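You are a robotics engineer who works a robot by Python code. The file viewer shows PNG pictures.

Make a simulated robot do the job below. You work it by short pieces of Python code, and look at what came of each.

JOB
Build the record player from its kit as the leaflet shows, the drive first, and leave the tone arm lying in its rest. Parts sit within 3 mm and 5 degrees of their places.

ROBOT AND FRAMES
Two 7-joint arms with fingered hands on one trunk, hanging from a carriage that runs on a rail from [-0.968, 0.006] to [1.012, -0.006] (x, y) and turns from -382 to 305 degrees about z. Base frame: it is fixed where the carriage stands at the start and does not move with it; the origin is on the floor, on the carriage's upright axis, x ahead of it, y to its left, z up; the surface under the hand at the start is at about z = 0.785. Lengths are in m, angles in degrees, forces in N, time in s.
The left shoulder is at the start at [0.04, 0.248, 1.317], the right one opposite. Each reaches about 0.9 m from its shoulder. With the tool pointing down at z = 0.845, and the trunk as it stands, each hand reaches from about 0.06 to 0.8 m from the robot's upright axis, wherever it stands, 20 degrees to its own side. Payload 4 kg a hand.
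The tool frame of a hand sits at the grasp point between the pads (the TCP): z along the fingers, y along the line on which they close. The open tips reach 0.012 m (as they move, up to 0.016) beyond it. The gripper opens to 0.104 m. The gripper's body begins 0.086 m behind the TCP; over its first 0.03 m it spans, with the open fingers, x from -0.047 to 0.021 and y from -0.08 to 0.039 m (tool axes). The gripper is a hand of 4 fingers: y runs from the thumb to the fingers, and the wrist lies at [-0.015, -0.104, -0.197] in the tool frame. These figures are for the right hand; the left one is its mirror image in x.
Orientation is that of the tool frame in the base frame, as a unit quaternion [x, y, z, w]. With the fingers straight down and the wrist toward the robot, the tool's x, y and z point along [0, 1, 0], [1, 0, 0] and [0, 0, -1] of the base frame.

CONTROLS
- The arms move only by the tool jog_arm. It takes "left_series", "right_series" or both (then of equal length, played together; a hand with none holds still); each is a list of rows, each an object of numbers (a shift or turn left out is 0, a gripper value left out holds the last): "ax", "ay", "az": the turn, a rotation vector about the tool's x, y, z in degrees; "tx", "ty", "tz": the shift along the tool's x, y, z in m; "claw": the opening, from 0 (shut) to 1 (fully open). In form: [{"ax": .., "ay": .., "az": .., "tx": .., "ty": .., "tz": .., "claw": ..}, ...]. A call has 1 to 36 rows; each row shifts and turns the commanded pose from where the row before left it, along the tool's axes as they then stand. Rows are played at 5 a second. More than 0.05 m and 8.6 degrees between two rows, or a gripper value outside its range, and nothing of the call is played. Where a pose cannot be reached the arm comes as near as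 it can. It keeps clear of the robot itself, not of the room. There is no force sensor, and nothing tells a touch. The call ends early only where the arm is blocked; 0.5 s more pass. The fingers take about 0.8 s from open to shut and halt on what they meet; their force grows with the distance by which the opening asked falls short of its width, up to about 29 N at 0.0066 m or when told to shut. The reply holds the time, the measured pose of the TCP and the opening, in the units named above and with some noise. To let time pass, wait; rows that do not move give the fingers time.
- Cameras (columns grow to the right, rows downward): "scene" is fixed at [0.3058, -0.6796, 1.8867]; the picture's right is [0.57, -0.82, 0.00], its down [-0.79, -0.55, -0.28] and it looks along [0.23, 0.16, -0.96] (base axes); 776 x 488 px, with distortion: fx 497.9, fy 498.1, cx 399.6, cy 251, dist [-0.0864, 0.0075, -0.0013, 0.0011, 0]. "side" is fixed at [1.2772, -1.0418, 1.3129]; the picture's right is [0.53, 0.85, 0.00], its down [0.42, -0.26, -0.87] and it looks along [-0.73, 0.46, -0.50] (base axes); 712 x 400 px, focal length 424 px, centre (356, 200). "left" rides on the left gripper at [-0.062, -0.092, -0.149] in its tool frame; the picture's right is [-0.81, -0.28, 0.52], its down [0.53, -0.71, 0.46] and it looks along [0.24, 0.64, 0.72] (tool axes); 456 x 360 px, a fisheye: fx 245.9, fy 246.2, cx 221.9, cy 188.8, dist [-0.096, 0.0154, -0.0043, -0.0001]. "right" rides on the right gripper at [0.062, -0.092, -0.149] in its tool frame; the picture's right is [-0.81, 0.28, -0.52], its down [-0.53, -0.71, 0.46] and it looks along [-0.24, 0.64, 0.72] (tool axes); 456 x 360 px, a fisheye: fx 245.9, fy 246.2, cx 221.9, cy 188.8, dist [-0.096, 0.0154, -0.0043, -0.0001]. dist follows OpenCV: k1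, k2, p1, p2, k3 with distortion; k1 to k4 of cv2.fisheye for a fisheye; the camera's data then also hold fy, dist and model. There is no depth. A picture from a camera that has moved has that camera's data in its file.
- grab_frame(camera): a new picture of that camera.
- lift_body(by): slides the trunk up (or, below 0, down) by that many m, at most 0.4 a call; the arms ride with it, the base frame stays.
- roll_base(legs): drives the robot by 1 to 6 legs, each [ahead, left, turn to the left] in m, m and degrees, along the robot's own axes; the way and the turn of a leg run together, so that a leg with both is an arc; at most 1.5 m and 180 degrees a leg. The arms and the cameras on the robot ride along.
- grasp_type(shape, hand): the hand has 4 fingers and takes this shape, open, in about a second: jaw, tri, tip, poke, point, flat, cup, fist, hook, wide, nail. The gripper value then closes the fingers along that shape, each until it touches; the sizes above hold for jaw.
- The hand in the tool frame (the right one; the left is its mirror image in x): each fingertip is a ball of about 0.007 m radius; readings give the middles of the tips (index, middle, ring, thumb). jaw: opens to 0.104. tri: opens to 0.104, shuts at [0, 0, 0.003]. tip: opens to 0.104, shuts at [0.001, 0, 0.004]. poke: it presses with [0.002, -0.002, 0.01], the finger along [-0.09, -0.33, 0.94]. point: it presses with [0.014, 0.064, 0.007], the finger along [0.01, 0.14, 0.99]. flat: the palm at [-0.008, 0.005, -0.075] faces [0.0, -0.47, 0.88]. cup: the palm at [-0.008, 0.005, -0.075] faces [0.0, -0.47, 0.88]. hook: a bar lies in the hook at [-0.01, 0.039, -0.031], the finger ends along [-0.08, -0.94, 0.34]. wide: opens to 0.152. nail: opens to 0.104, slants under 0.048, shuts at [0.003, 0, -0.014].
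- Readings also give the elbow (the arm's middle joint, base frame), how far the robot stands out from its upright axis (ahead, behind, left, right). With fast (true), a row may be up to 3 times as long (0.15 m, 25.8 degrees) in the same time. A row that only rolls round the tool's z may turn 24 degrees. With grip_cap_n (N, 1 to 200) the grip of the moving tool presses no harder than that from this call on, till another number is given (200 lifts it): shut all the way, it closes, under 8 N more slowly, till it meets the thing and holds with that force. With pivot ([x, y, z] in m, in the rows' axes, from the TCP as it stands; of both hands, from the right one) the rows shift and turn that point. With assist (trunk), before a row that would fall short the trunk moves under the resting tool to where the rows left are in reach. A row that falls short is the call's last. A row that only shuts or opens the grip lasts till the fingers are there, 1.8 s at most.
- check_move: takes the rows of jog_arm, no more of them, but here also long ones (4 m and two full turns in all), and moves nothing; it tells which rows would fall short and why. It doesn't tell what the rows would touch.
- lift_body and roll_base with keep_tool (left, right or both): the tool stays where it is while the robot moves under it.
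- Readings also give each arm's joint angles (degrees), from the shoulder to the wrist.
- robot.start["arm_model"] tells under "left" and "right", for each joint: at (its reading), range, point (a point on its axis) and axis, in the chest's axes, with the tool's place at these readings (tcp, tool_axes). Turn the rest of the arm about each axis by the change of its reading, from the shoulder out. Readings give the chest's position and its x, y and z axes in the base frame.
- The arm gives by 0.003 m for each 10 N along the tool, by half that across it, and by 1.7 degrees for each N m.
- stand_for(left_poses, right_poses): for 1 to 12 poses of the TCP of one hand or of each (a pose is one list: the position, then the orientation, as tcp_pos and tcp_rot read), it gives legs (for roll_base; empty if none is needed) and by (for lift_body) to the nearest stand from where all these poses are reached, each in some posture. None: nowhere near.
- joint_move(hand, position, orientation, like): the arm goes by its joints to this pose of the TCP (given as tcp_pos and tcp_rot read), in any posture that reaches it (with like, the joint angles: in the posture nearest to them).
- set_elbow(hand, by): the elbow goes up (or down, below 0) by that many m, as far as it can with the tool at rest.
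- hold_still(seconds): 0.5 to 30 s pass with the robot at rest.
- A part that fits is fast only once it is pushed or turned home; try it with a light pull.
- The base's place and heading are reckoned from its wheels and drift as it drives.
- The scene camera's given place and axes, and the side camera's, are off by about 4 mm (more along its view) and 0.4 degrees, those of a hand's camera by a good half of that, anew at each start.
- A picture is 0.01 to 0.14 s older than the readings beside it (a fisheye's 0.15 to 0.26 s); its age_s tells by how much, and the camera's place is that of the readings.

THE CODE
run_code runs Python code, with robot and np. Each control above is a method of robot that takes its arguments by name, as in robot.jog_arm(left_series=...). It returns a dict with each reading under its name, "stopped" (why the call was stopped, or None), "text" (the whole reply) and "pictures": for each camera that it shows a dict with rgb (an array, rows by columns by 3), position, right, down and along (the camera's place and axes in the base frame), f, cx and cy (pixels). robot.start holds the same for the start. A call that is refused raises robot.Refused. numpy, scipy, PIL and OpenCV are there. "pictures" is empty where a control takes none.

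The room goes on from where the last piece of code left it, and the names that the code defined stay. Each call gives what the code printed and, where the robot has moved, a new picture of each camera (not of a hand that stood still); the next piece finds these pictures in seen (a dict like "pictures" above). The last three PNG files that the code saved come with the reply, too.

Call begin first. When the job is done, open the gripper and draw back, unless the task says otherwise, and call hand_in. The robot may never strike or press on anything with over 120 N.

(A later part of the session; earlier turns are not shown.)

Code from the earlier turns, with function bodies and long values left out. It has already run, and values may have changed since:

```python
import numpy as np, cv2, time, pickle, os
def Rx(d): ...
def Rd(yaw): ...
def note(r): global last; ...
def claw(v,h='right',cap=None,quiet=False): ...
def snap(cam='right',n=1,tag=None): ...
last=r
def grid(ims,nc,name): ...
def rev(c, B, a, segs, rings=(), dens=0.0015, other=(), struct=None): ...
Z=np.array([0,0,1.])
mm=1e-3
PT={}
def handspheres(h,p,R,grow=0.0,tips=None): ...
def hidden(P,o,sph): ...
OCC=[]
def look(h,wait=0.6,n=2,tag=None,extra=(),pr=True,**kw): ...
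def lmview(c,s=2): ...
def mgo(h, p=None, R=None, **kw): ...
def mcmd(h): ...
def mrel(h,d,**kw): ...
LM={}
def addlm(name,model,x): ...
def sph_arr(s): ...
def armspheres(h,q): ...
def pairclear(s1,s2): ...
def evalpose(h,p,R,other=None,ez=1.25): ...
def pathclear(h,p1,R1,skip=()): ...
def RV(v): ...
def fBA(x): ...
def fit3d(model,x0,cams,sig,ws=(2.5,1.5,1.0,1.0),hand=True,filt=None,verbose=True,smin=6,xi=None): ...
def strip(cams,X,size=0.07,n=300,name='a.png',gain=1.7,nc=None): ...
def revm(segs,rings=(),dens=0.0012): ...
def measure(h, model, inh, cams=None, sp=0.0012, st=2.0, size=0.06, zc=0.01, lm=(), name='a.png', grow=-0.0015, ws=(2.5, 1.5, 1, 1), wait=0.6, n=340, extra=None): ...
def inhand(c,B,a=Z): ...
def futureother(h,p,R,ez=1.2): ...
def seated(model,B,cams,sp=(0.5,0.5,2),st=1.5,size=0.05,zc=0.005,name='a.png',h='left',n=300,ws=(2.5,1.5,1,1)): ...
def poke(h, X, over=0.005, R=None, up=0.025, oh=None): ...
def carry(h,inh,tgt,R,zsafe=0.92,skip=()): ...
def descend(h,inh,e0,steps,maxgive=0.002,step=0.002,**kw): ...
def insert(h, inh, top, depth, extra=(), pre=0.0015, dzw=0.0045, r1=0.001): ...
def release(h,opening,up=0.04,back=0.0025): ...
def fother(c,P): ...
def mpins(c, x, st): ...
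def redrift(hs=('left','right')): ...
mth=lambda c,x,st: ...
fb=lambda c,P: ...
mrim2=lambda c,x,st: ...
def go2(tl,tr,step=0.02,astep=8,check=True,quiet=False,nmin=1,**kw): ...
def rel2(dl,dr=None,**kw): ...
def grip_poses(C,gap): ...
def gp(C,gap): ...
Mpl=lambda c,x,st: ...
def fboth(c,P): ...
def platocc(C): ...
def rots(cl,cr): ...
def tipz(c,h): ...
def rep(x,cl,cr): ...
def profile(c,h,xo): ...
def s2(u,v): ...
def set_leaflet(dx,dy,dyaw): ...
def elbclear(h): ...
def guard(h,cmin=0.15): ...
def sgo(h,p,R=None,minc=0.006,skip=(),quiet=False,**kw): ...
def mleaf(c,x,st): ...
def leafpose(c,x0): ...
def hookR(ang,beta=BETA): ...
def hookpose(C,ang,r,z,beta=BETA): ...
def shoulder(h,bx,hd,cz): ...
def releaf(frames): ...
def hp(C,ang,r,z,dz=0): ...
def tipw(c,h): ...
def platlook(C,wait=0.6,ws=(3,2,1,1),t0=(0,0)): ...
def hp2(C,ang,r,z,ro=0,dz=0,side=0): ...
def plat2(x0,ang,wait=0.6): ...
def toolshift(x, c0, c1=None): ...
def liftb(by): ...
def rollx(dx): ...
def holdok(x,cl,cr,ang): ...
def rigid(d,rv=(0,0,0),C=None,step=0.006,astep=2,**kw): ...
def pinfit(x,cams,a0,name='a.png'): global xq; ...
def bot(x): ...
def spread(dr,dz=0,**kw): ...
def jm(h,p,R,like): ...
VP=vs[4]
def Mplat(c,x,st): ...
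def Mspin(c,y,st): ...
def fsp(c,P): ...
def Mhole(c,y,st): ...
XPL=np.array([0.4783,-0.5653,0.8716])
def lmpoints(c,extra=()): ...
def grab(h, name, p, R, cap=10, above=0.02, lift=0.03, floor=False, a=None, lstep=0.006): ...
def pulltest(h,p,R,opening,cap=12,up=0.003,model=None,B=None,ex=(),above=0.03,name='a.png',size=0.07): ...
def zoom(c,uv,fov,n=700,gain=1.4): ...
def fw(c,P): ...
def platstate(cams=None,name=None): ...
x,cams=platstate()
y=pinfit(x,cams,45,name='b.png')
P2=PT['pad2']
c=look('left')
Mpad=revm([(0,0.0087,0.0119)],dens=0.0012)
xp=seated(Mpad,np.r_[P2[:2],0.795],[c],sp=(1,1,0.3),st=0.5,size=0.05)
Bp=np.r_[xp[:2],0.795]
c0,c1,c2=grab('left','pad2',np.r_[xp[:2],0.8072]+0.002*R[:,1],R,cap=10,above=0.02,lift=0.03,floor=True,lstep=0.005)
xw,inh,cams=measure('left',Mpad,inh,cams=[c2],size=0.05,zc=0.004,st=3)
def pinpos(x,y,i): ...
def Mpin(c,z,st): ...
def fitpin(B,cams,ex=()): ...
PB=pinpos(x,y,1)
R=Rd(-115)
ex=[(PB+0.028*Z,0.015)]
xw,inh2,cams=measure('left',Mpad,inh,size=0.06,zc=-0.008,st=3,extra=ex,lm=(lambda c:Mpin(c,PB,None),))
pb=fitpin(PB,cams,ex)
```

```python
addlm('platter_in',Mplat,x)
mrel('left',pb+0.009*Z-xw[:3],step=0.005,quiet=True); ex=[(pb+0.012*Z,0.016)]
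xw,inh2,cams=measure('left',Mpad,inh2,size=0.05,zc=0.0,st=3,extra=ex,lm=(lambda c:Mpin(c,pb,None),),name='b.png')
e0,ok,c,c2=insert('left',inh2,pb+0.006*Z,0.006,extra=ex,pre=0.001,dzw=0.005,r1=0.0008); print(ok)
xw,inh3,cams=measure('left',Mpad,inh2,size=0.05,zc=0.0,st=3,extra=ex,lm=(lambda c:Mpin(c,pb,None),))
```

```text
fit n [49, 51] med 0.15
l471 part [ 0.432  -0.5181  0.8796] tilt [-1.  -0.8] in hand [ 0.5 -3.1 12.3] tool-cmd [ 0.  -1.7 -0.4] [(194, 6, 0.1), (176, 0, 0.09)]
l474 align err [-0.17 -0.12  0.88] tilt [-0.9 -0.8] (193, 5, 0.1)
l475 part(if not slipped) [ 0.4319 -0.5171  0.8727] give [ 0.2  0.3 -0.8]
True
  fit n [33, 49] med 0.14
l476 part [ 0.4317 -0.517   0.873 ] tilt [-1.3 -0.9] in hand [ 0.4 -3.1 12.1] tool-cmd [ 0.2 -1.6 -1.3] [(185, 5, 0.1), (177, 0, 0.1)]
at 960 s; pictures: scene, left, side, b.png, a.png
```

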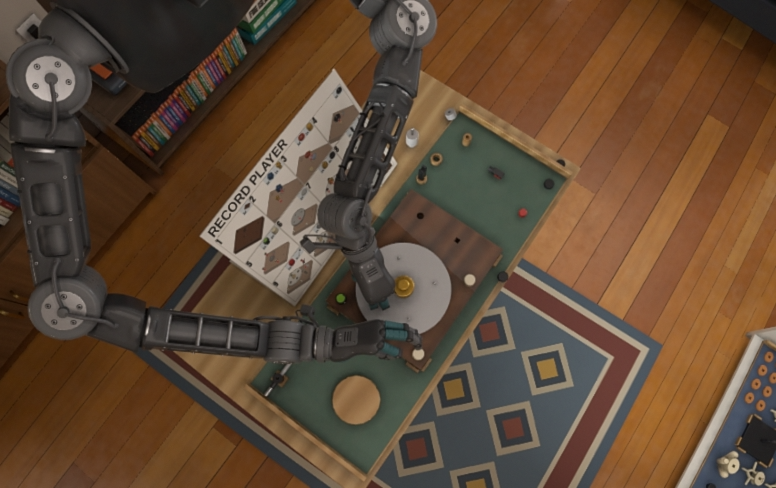

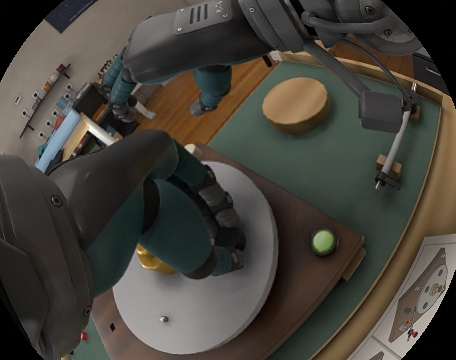

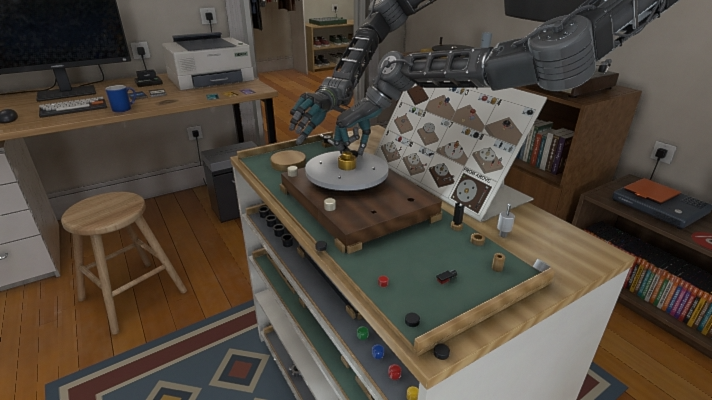

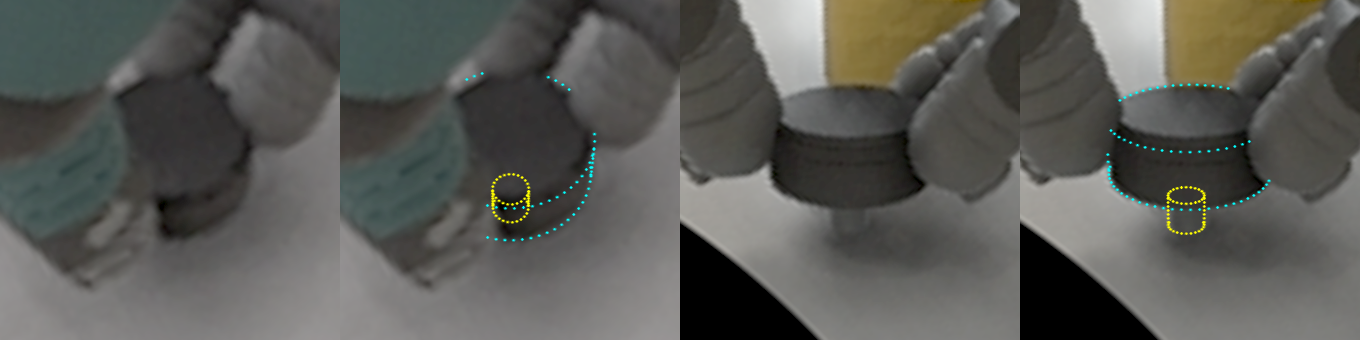

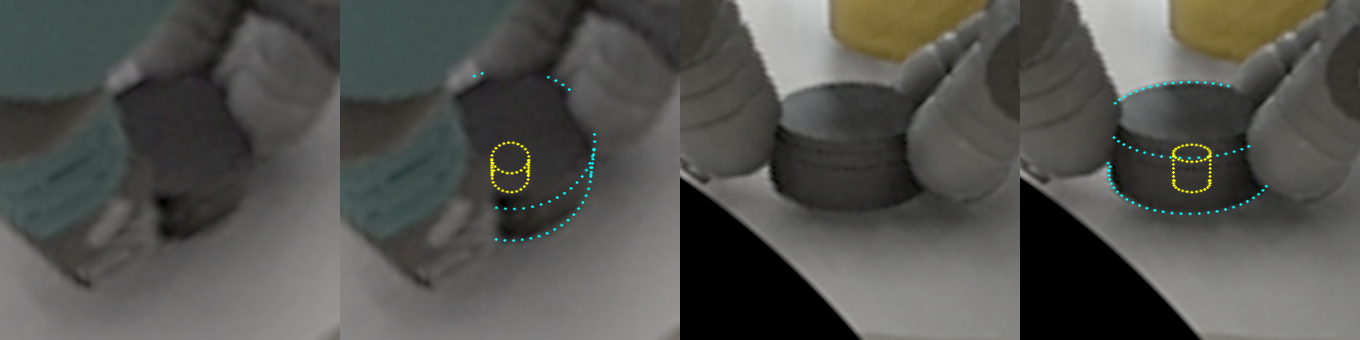

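```python
def wclear(h,p,R,tips=None):
    C,r=sph_arr(handspheres(h,np.asarray(p),R,0,tips)); out=9
    for z0,z1,rr in((0.8716,0.896,0.0213),(0.896,0.9076,0.0114)):
        d=np.hypot(np.maximum(np.linalg.norm(C[:,:2]-XPL[:2],axis=1)-rr,0),np.maximum(C[:,2]-z1,0))-r; out=min(out,d.min())
    return round(out,4)
LM.pop('platter_in',None)
c,g=descend('left',inh3,e0,[0.003],extra=ex)
release('left',0.036,up=0.04,back=0.001)
note(robot.grasp_type(shape='poke',hand='left')); POKETIPS=last['left_fingertips']; print(POKETIPS, wclear('left',pb+0.018*Z,R))
cams=[look('left',pr=False),look('right',wait=0,pr=False)]
Mpad=revm([(0,0.0100,0.0118)],dens=0.0012)
xs=seated(Mpad,pb,cams,size=0.05,zc=0.004)
```

```text
l478 part(if not slipped) [ 0.4315 -0.5175  0.8709] give [-0.1 -0.1  0.2]
[[-0.0014, 0.0039, 0.0045], [0.0085, -0.0044, -0.0429], [0.0252, -0.0068, -0.0521], [-0.0099, 0.0012, -0.039]] 0.0291
seated [ 0.4324 -0.5168  0.8702] d [ 0.64  0.58 -0.45] tilt [-0.2  1.2]
at 967 s; pictures: scene, left, side, a.png
```

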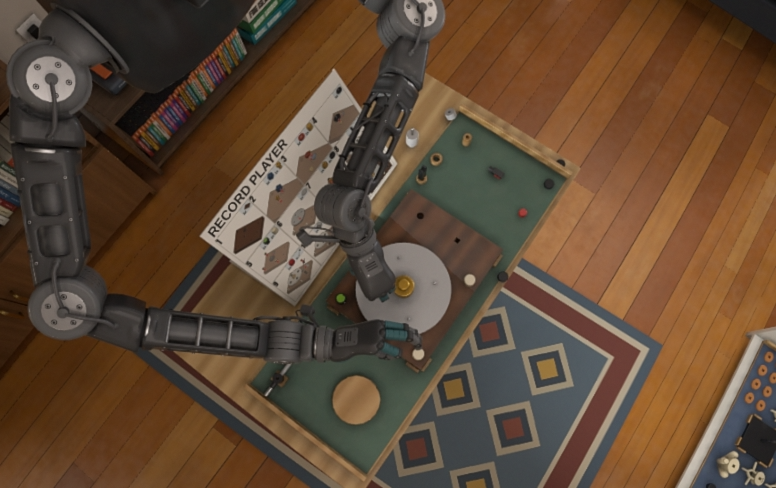

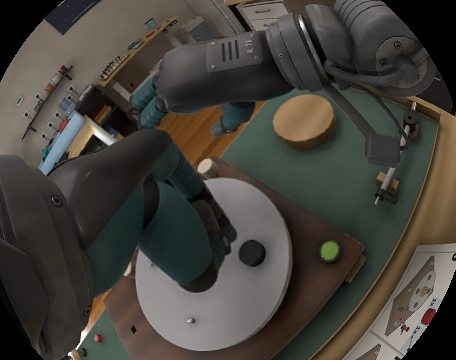

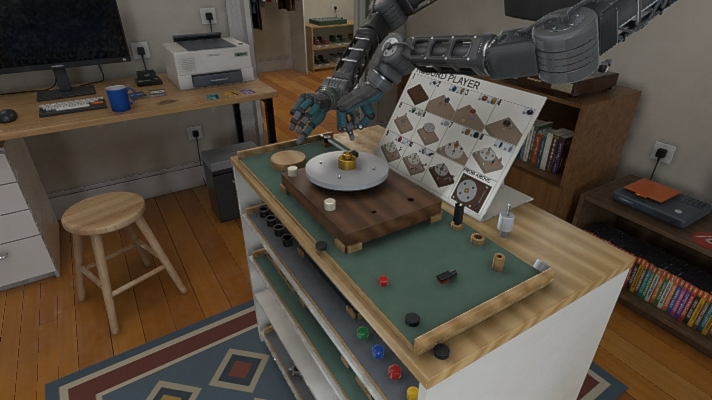

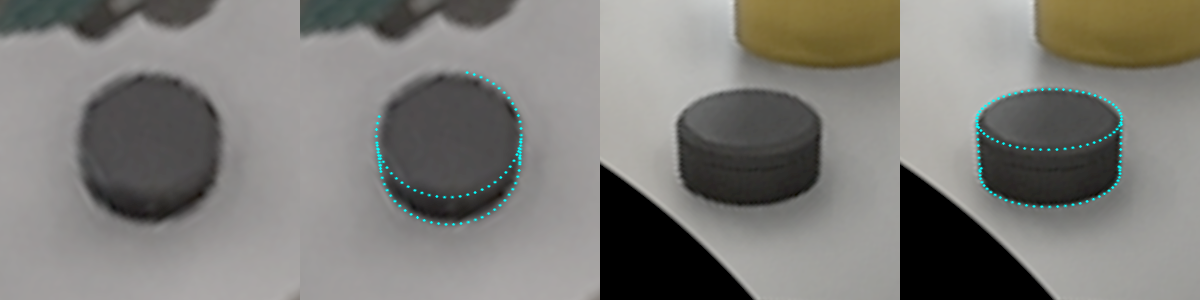

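```python
o=poke('left',xs[:3]+0.010*Z+0.002*R[:,1],over=0.006,oh='right'); mrel('left',[0,0,0.012],quiet=True)
xo,_=platstate([o])
note(robot.grasp_type(shape='tri',hand='left')); claw(0.036/0.104,'left',cap=10,quiet=True)
x,cams=platstate(); xs=seated(Mpad,xs[:3],cams,size=0.05,zc=0.004,name='b.png')
o1,o2=pulltest('left',xs[:3]+0.0145*Z+0.0028*R[:,1],R,0.036,cap=8,up=0.003,ex=ex,above=0.02,name=None)
strip([o,o1,o2],xs[:3]+0.005*Z,0.06,400,'a.png',1.5)
```

```text
press: tool-p [-1.2 -1.  -2.8] give [-1.2 -1.   3.2] [-0.0025, -0.0026, 0.0023]
platter [ 0.4771 -0.5646  0.8716] [-0.98 -2.57]
platter [ 0.4776 -0.5651  0.8715] [-0.68 -1.5 ]
seated [ 0.4308 -0.5183  0.8694] d [-1.6  -1.49 -0.8 ] tilt [ 0.4 -0.3]
l488 servo err [-0.35 -0.25 -0.72] (130, 5, 0.1)
l489 tool [ 0.4303 -0.5207  0.8846] -cmd [ 1.13 -1.28 -0.07] [ 0.15 -0.08 -0.03] -avg [ 0.41 -1.31  0.58] q (131, 5, 0.1)
shut 0.0132 [[-0.0096, 0.0111, 0.0054], [0.0093, 0.0112, 0.0039], [0.0254, -0.0063, -0.0618], [0.0002, -0.0201, 0.0026]]
w 0.0132 [[-0.0096, 0.0111, 0.0054], [0.0093, 0.0112, 0.0039], [0.0254, -0.0063, -0.0618], [0.0002, -0.0201, 0.0026]]
pull give [-0.1 -0.1  1.1]
at 990 s; pictures: scene, left, side, b.png, a.png
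```

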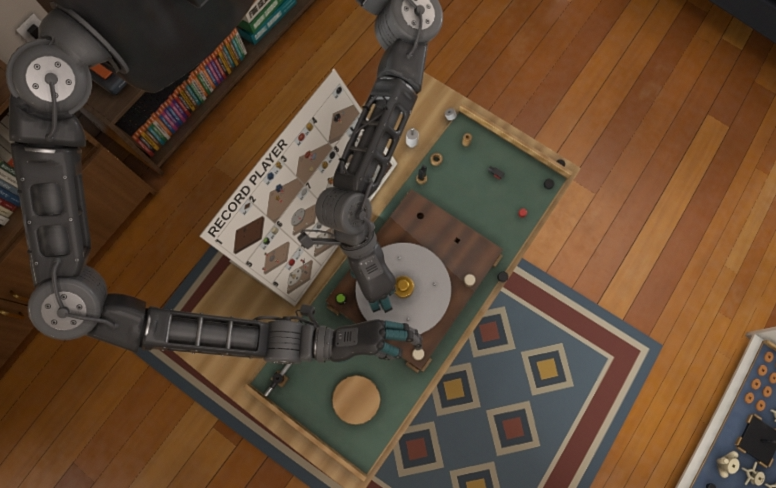

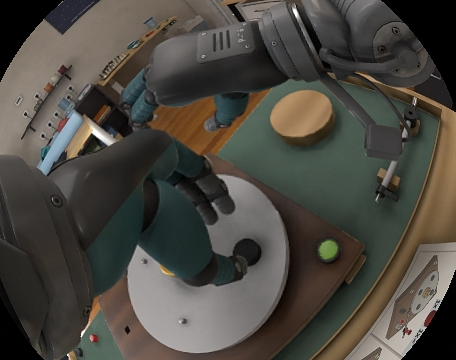

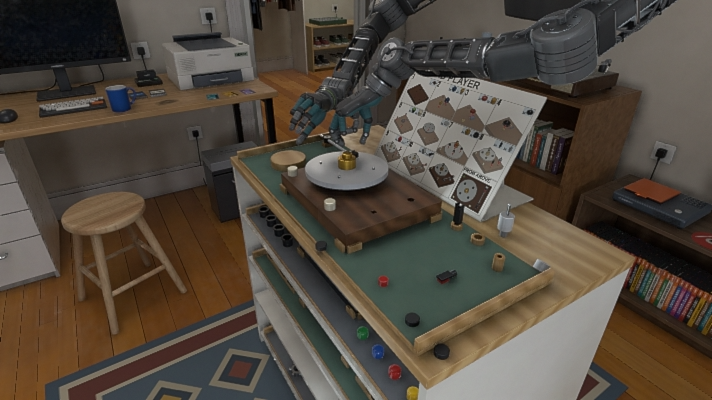

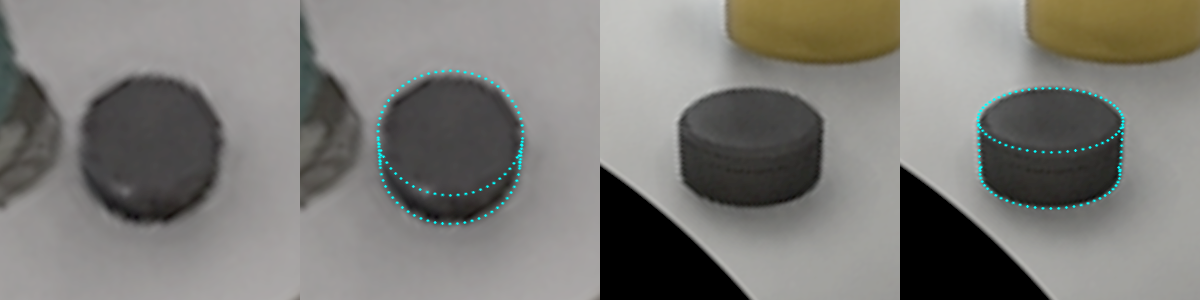

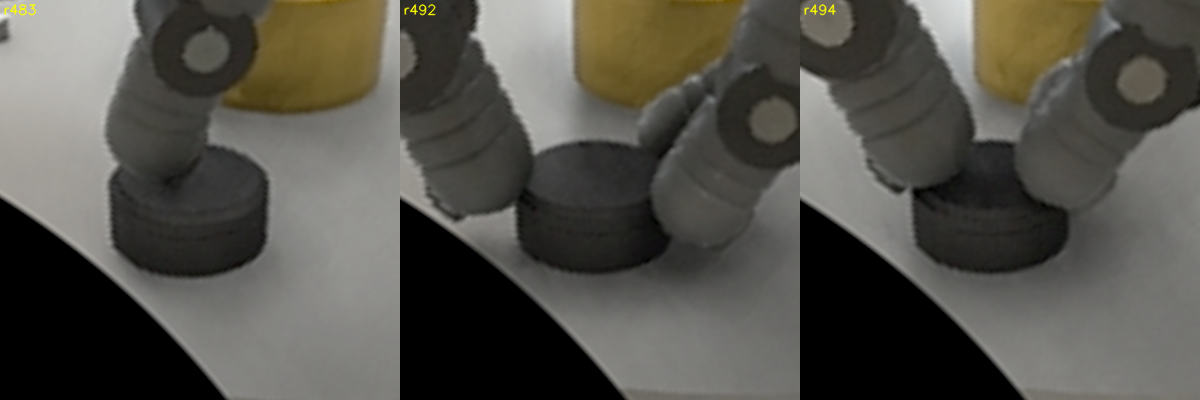

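```python
mgo('left',np.r_[mcmd('left')[0][:2],0.945],quiet=True)
sgo('right',VP[0]+[-0.075,-0.005,0.0],VP[1])
R2=Rd(-80); fo=futureother('left',[0.431,-0.614,0.884],R2)
print(pairclear(fo,handspheres('right',*mcmd('right'))+armspheres('right',last['right_joint angles'])), wclear('left',[0.431,-0.614,0.884],R2))
sgo('left',[0.55,-0.565,0.95],Rd(-115),quiet=True)
x,cams=platstate(); y=pinfit(x,cams,45,name=None)
R=Rd(-100); P3=PT['pad3']
sgo('left',[P3[0],P3[1],0.93],R,claw=0.036/0.104,quiet=True); mgo('left',[P3[0],P3[1],0.86],step=0.02)
c=look('left')
xp=seated(Mpad,np.r_[P3[:2],0.7945],[c],sp=(1,1,0.3),st=0.5,size=0.05)
grid([lmview(c)],1,'b.png')
```

```text
R t 992.3 pos [ 0.2955 -0.6447  0.9347] err [-0.4  0.4 -0.1] rot [-0.1 -0.1  0.3] w 0.0566 q [52, 57, -92, 76, -122, -36, 173] chz 1.3264 elbz 1.205 clr 0.221 
  future [ 62. -19. -90.  37.  28. -64.  83.] 0.0107
0.037419966061453355 0.0218
platter [ 0.478  -0.5647  0.8716] [-0.79 -1.65]
  fit n [74, 74] med 0.28
pins r 0.0656 ang 43.13 h 0.0051 rad 0.0022
L t 1000.2 pos [ 0.9001 -0.6955  0.8598] err [ 0.3  1.  -0.2] rot [ 0.1 -0.   0. ] w 0.0371 q [62, 39, -87, 58, 64, -31, 22] chz 1.3273 elbz 1.201 clr 0.301 
l497 tool [ 0.8997 -0.6969  0.8603] -cmd [-0.04 -0.89  0.29] [0.09 0.01 0.06] -avg [-0.45 -1.04  0.  ] q (155, 0, 0.08)
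seated [ 0.8998 -0.6957  0.7945] d [ 0.01  0.29 -0.01] tilt [-0.1 -0. ]
at 1001 s; pictures: scene, right, left, side, a.png, b.png
```

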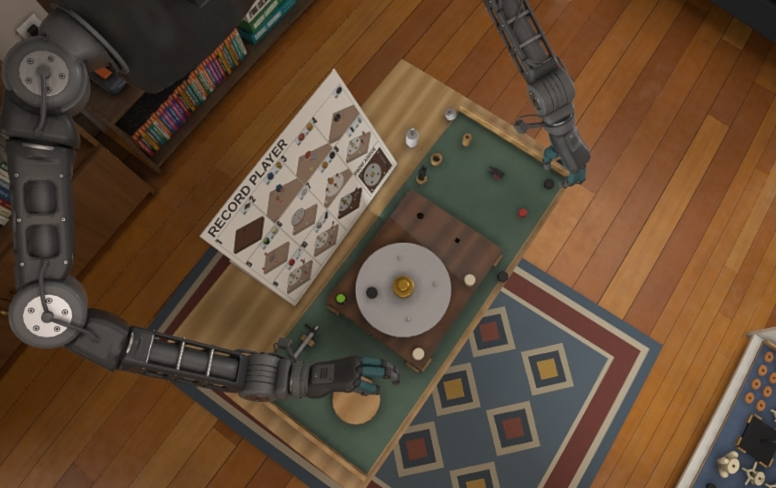

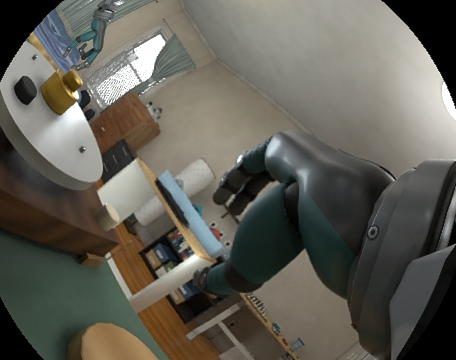

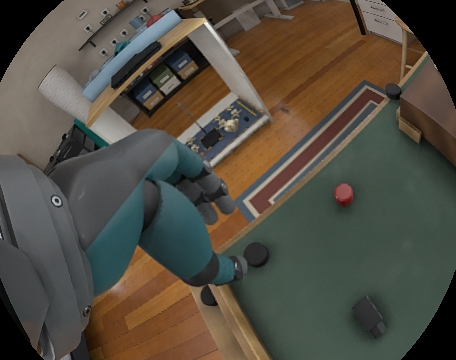

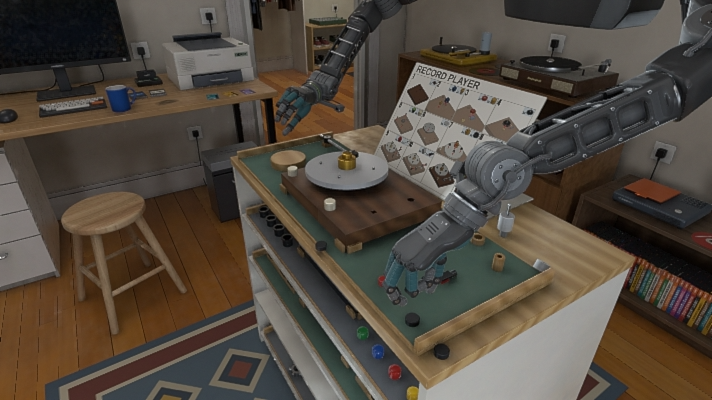

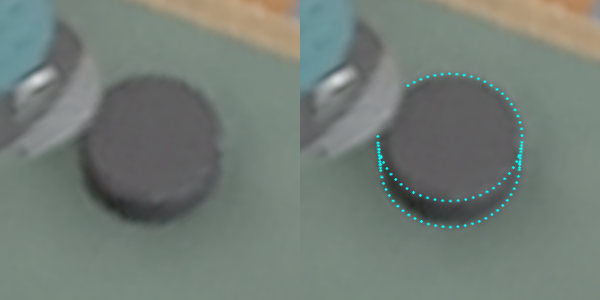

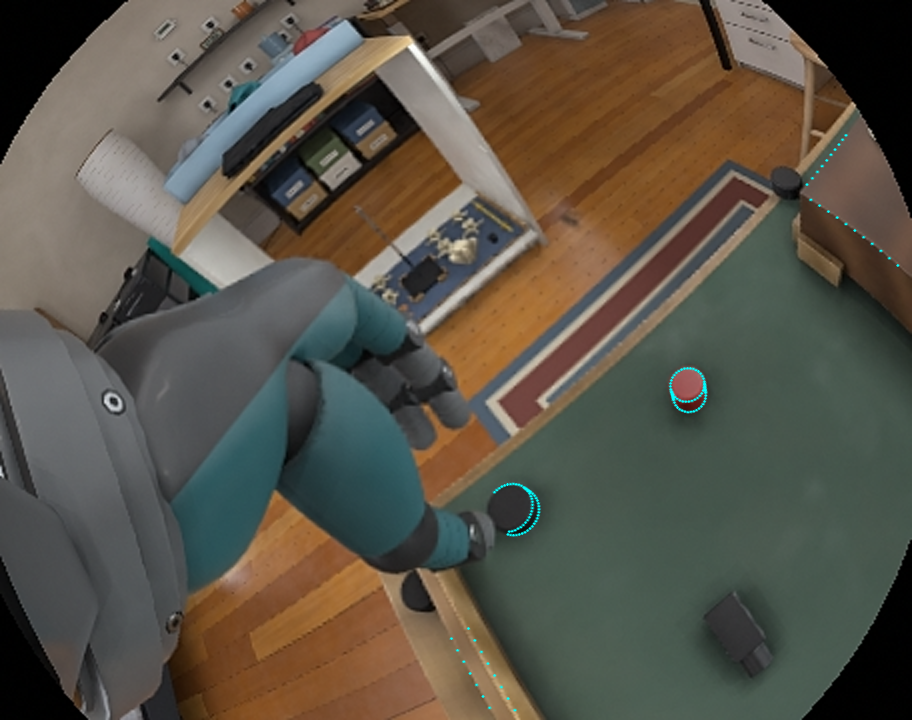

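```python
Bp=np.r_[xp[:2],0.795]
c0,c1,c2=grab('left','pad3',np.r_[xp[:2],0.8070]+0.0025*R[:,1],R,cap=10,above=0.02,lift=0.03,floor=True,lstep=0.005)
inh=inhand(c1,Bp); print(np.round(inh[0]*1e3,1))
xw,inh,cams=measure('left',Mpad,inh,cams=[c2],size=0.05,zc=0.004,st=3)
mgo('left',np.r_[mcmd('left')[0][:2],0.935],quiet=True)
op=[[-0.009,0.026,0.004],[0.009,0.026,0.004],[0.025,-0.005,-0.06],[0,-0.026,0.003]]
for yaw in(-80,-90,-95,-100,-170,-180):
    ev=evalpose('left',np.array([0.431,-0.614,0.884]),Rd(yaw),ez=1.17); print(yaw,wclear('left',[0.431,-0.614,0.884],Rd(yaw),op),ev)
```

```text
l500 servo err [ 0.32 -1.05 -0.22] (91, 0, 0.14)
l501 tool [ 0.8988 -0.6983  0.8072] -cmd [ 0.4  -1.98  0.49] [0.03 0.   0.02] -avg [ 0.26 -0.72  0.2 ] q (79, 0, 0.14)
shut 0.0178 [[-0.0078, 0.0146, 0.0043], [0.0087, 0.0141, 0.0042], [0.0251, -0.0053, -0.0638], [-0.0018, -0.0176, 0.0016]]
L t 1010.0 pos [ 0.8988 -0.6975  0.8352] err [ 0.4 -0.7 -1.5] rot [ 0.1 -0.   0. ] w 0.0 q [60, 36, -85, 54, 65, -29, 19] chz 1.3273 elbz 1.1891 clr 0.290 
w 0.0 [[-0.0078, 0.0033, 0.0038], [0.0091, 0.0021, 0.0044], [0.0245, -0.0068, -0.0597], [-0.0002, -0.004, 0.0014]]
[ 0.5 -2.6 12.3]
  fit n [13] med 0.15
l503 part [ 0.9014 -0.6947  0.8238] tilt [-0.7  1.2] in hand [ 1.3 -3.3 12.3] tool-cmd [ 1.  -1.4 -0.6] [(118, 0, 0.11)]
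-80 0.0221 {'env': (np.float64(-0.008), 'platter'), 'pair': np.float64(0.037), 'q': array([ 62., -19., -90.,  36.,  28., -64.,  83.]), 'e': np.float64(0.0103), 'aenv': np.float64(0.105), 'apair': np.float64(0.116), 'elb': array([ 0.71, -0.31,  1.19])}
-90 0.015 {'env': (np.float64(-0.008), 'platter'), 'pair': np.float64(0.055), 'q': array([ 57., -19., -78.,  36.,  19., -60.,  69.]), 'e': np.float64(0.0), 'aenv': np.float64(0.088), 'apair': np.float64(0.119), 'elb': array([ 0.71, -0.3 ,  1.17])}
-95 0.0116 {'env': (np.float64(-0.008), 'platter'), 'pair': np.float64(0.064), 'q': array([ 57., -17., -78.,  39.,  20., -58.,  64.]), 'e': np.float64(0.0), 'aenv': np.float64(0.087), 'apair': np.float64(0.125), 'elb': array([ 0.72, -0.3 ,  1.17])}
-100 0.0083 {'env': (np.float64(-0.008), 'platter'), 'pair': np.float64(0.066), 'q': array([ 58., -15., -80.,  41.,  23., -56.,  60.]), 'e': np.float64(0.0), 'aenv': np.float64(0.09), 'apair': np.float64(0.132), 'elb': array([ 0.74, -0.31,  1.17])}
-170 0.0094 {'env': (np.float64(-0.008), 'platter'), 'pair': np.float64(0.056), 'q': array([ 66., -19., -90.,  14., 111., -46., -63.]), 'e': np.float64(0.011), 'aenv': np.float64(0.125), 'apair': np.float64(0.177), 'elb': array([ 0.71, -0.32,  1.21])}
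-180 0.0162 {'env': (np.float64(-0.008), 'platter'), 'pair': np.float64(0.054), 'q': array([ 67., -19., -90.,  13., 115., -51., -74.]), 'e': np.float64(0.0237), 'aenv': np.float64(0.127), 'apair': np.float64(0.183), 'elb': array([ 0.71, -0.32,  1.21])}
at 1012 s; pictures: scene, left, side, a.png
```

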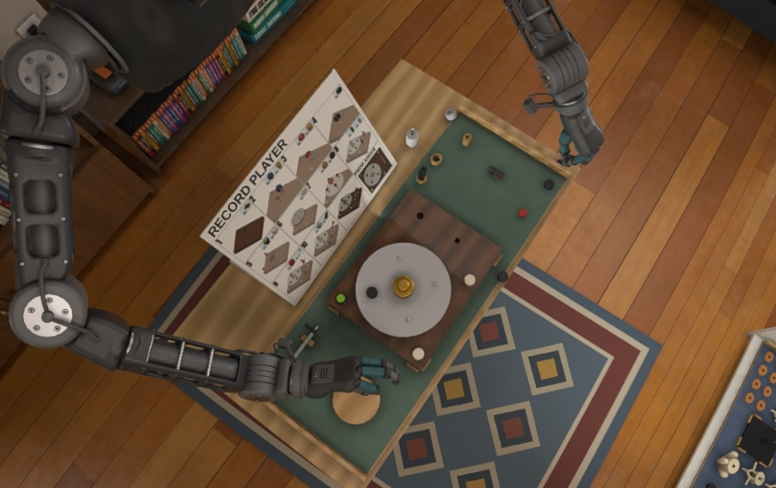

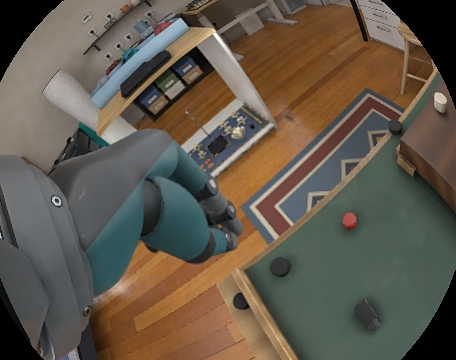

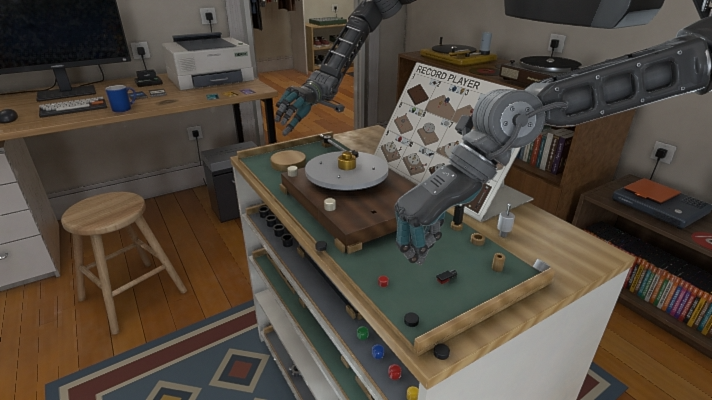

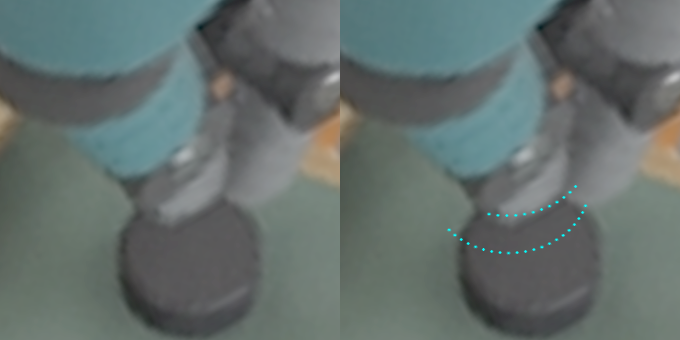

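```python
strip([c0,c1,c2],np.r_[Bp[:2],0.80],0.06,400,'b.png',1.7)
claw(0.036/0.104,'left',quiet=True)
mgo('left',[P3[0],P3[1],0.86],step=0.02,quiet=True); c=look('left')
xp=seated(Mpad,np.r_[P3[:2],0.7945],[c],sp=(2,2,0.3),st=0.5,size=0.05,ws=(4,2.5,1.5,1))
```

```text
l504 tool [ 0.9004 -0.6971  0.8585] -cmd [ 0.64 -1.06 -1.55] [0.05 0.02 0.01] -avg [ 0.17 -0.56  0.39] q (105, 0, 0.11)
seated [ 0.8987 -0.6969  0.7944] d [-1.08 -0.86 -0.07] tilt [-0.2  0.1]
at 1015 s; pictures: scene, left, side, b.png, a.png
```

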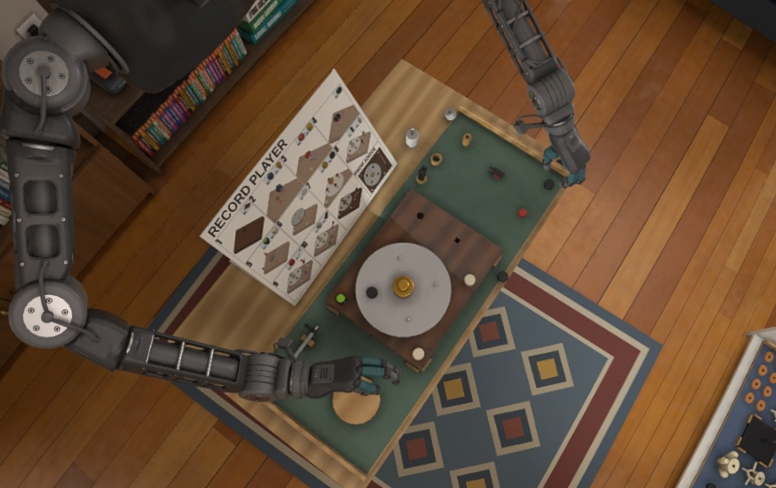

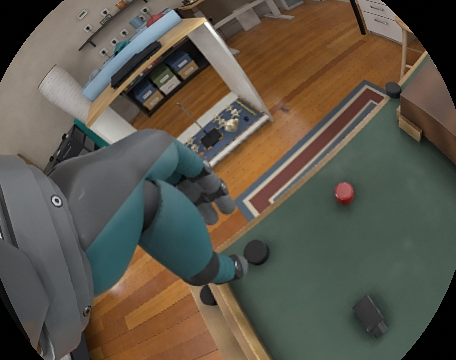

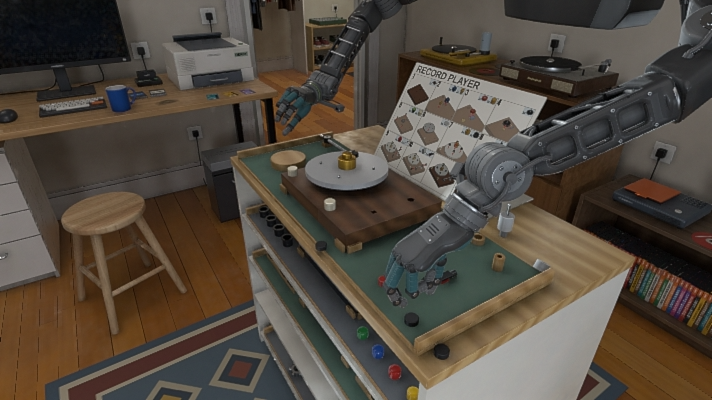

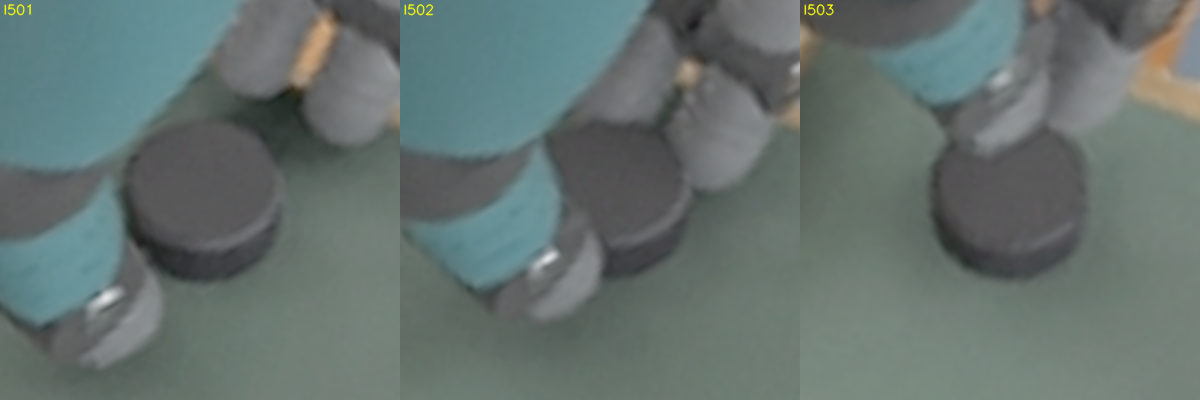

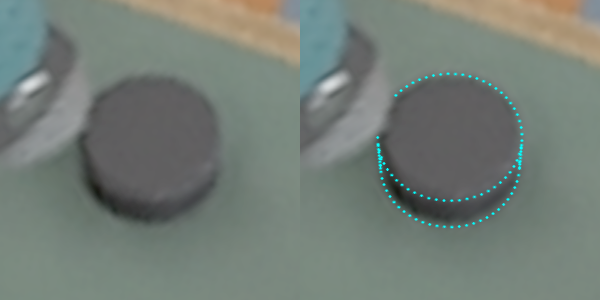

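```python
R=Rd(-100)@Rx(-3); Bp=np.r_[xp[:2],0.795]
c0,c1,c2=grab('left','pad3',np.r_[xp[:2],0.8056]+0.0025*Rd(-100)[:,1],R,cap=9,above=0.02,lift=0.012,floor=True,lstep=0.003,a=Z)
inh=inhand(c1,Bp); print(np.round(inh[0]*1e3,1))
xw,inh,cams=measure('left',Mpad,inh,cams=[c2],size=0.05,zc=0.004,st=3)
strip([c0,c1,c2],np.r_[Bp[:2],0.80],0.06,400,'b.png',1.7)
```

```text
l507 servo err [0.27 0.16 0.44] (83, 0, 0.14)
l508 tool [ 0.8984 -0.7006  0.8088] -cmd [ 0.52 -3.21  3.88] [0.16 0.27 0.06] -avg [ 0.07 -0.6   0.59] q (79, 0, 0.13)
shut 0.009 [[-0.0088, 0.0093, 0.0045], [0.0087, 0.0069, 0.004], [0.0246, -0.0077, -0.0618], [-0.0014, -0.0224, 0.0042]]
L t 1023.8 pos [ 0.8981 -0.6993  0.8153] err [ 0.2 -1.4 -1.6] rot [-0.1  0.2 -0.1] w 0.0069 q [58, 34, -87, 51, 63, -23, 21] chz 1.3287 elbz 1.1801 clr 0.283 
w 0.0076 [[-0.0078, 0.0094, 0.0041], [0.0091, 0.008, 0.0053], [0.0252, -0.0046, -0.0641], [-0.0002, -0.0174, 0.0021]]
[-0.8 -2.6 14.3]
  fit n [15] med 0.55
l510 part [ 0.8968 -0.697   0.801 ] tilt [-1.1 -2.1] in hand [-1.8 -2.7 14.6] tool-cmd [ 0.4 -1.8 -1.1] [(83, 0, 0.15)]
at 1024 s; pictures: scene, left, side, a.png, b.png
```

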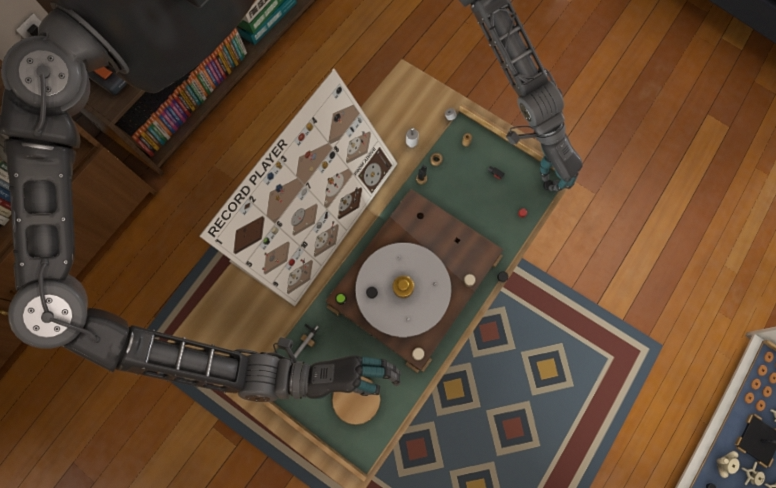

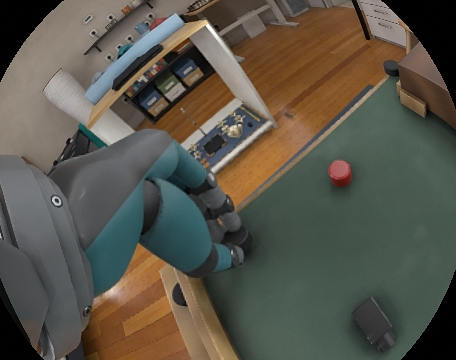

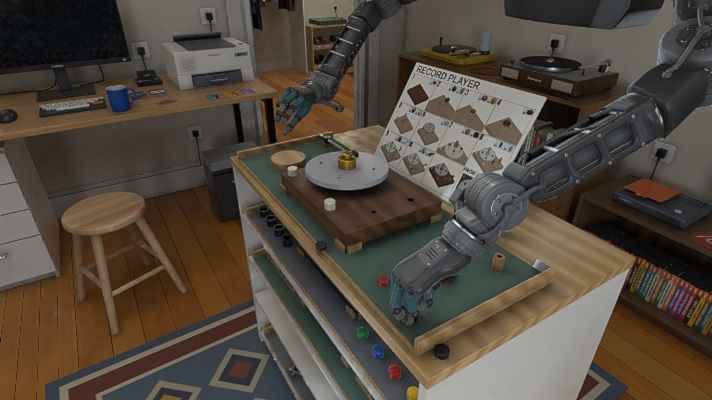

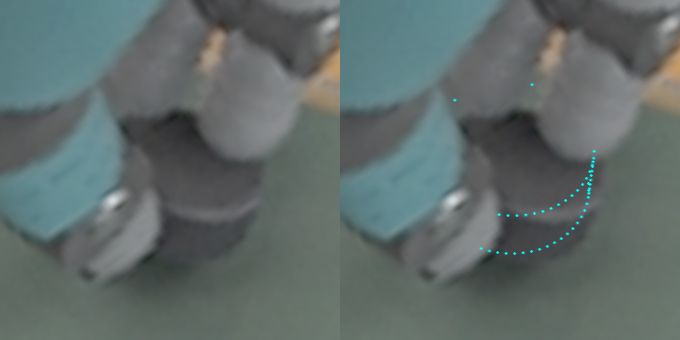

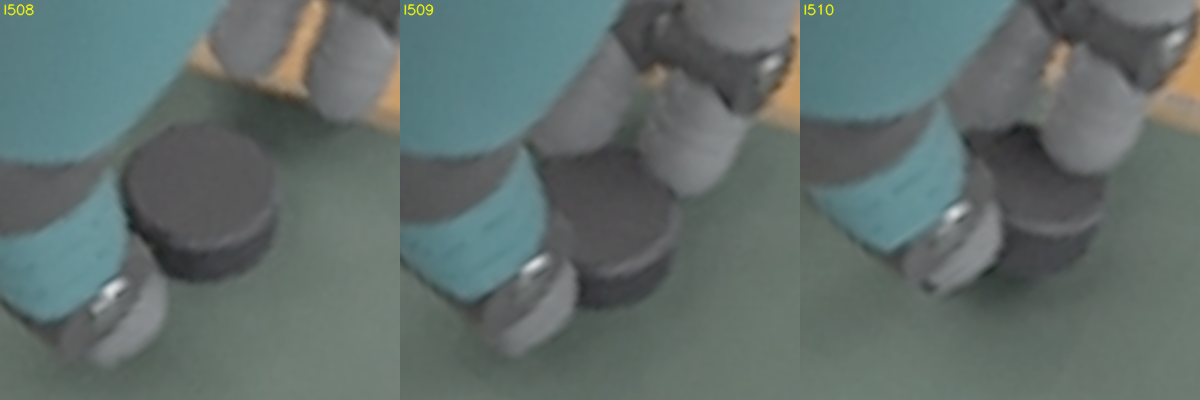

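```python
mrel('left',[0,0,-0.006],step=0.002,quiet=True,check=False); ca=look('left')
note(robot.jog_arm(left_series=[dict(claw=v) for v in (0.1,0.14,0.18,0.22,0.26,0.3,0.34)],grip_cap_n=5)); cb=look('left')
mgo('left',[P3[0],P3[1],0.86],Rd(-100),step=0.01,quiet=True); c=look('left')
xp=seated(Mpad,np.r_[xp[:2],0.7945],[c],sp=(2,2,0.3),st=0.5,size=0.05,ws=(4,2.5,1.5,1))
strip([ca,cb,c],np.r_[Bp[:2],0.80],0.07,400,'b.png',1.7)
```

```text
l511 tool [ 0.8997 -0.7012  0.8137] -cmd [ 1.79 -3.81  2.79] [-0.25  0.25  0.14] -avg [-0.77 -0.83  0.22] q (84, 0, 0.19)
l512 tool [ 0.8981 -0.6995  0.8093] -cmd [ 0.26 -2.13 -1.6 ] [-0.13  0.12 -0.01] -avg [-0.18 -0.73 -0.3 ] q (86, 0, 0.17)
l513 tool [ 0.901  -0.6975  0.8584] -cmd [ 1.27 -1.48 -1.61] [-0.15  0.24 -0.  ] -avg [-0.18 -0.76 -0.1 ] q (104, 0, 0.09)
seated [ 0.8978 -0.6934  0.7945] d [-0.87  3.45 -0.01] tilt [-0.1 -0.1]
at 1031 s; pictures: scene, left, side, a.png, b.png
```

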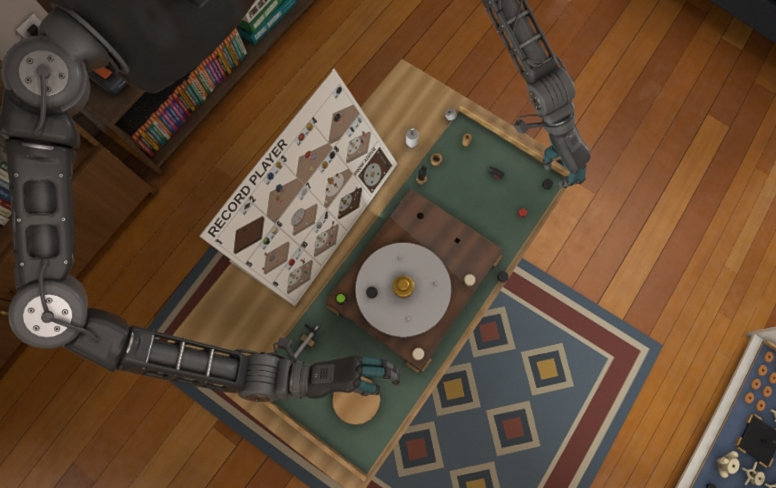

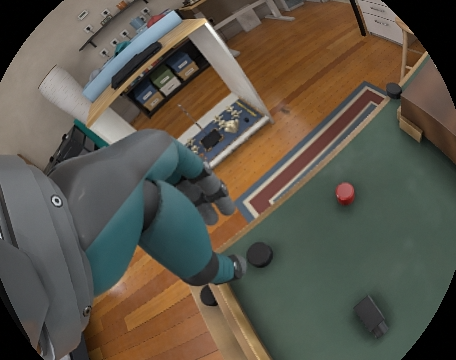

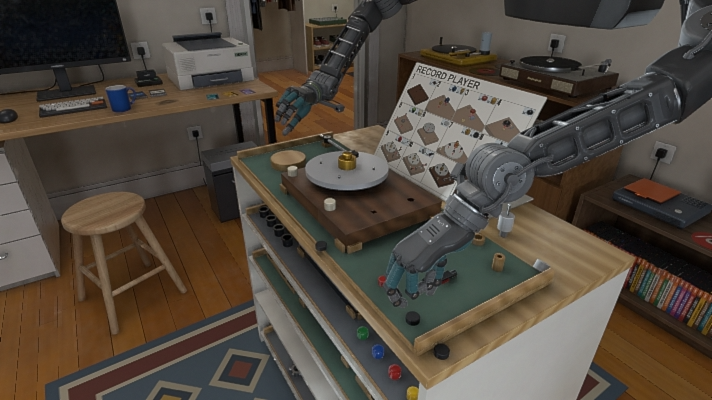

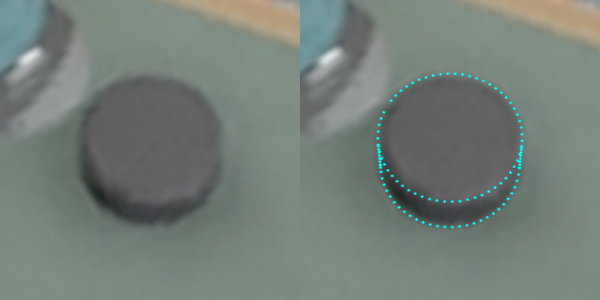

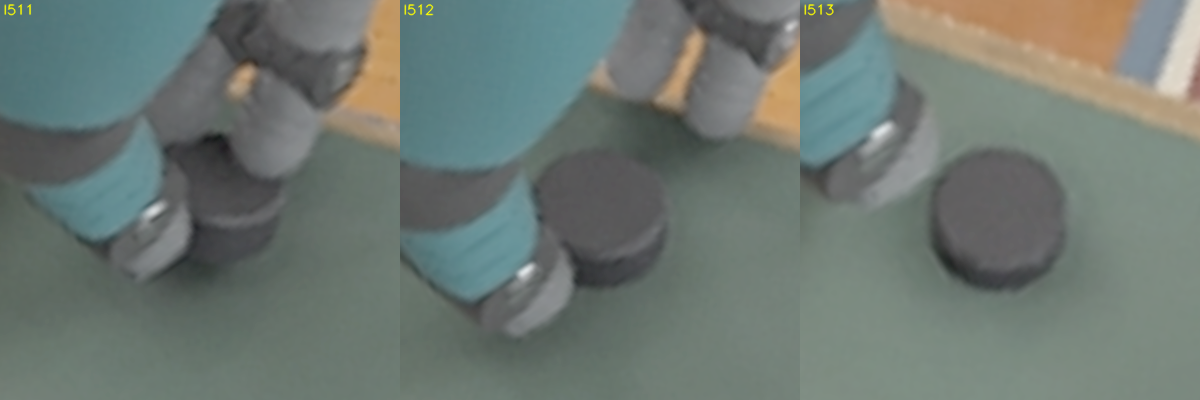

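```python
mgo('left',[xp[0],xp[1],0.875],quiet=True)
note(robot.grasp_type(shape='nail',hand='left')); ims=[]
for w in (0.048,0.034,0.024,0.018,0.034):
    claw(w/0.104,'left',cap=5); c=snap('left'); ims.append(c)
strip(ims[:4],np.array(last['left_tcp_pos']),0.09,380,'a.png',1.6)
sd=snap('side',3); strip([sd],np.array(last['left_tcp_pos'])+0.02*Z,0.14,500,'b.png',1.6)
```

```text
w 0.0482 tips [[-0.0008, 0.0312, -0.0139], [0.0083, -0.0037, -0.0473], [0.0254, -0.0067, -0.0554], [-0.0007, -0.0327, -0.0138]] 
w 0.0345 tips [[-0.0025, 0.0237, -0.0149], [0.0083, -0.0037, -0.0473], [0.0254, -0.0067, -0.0554], [-0.0019, -0.025, -0.0148]] 
w 0.0248 tips [[-0.0012, 0.0193, -0.0146], [0.0083, -0.0037, -0.0473], [0.0254, -0.0067, -0.0554], [-0.0025, -0.0199, -0.0149]] 
w 0.0178 tips [[-0.0029, 0.0161, -0.0128], [0.0083, -0.0037, -0.0473], [0.0254, -0.0067, -0.0554], [-0.0019, -0.0174, -0.0161]] 
w 0.0335 tips [[-0.0016, 0.024, -0.0137], [0.0083, -0.0037, -0.0473], [0.0254, -0.0067, -0.0554], [-0.0012, -0.0251, -0.0145]]
at 1039 s; pictures: scene, left, side, a.png, b.png
```

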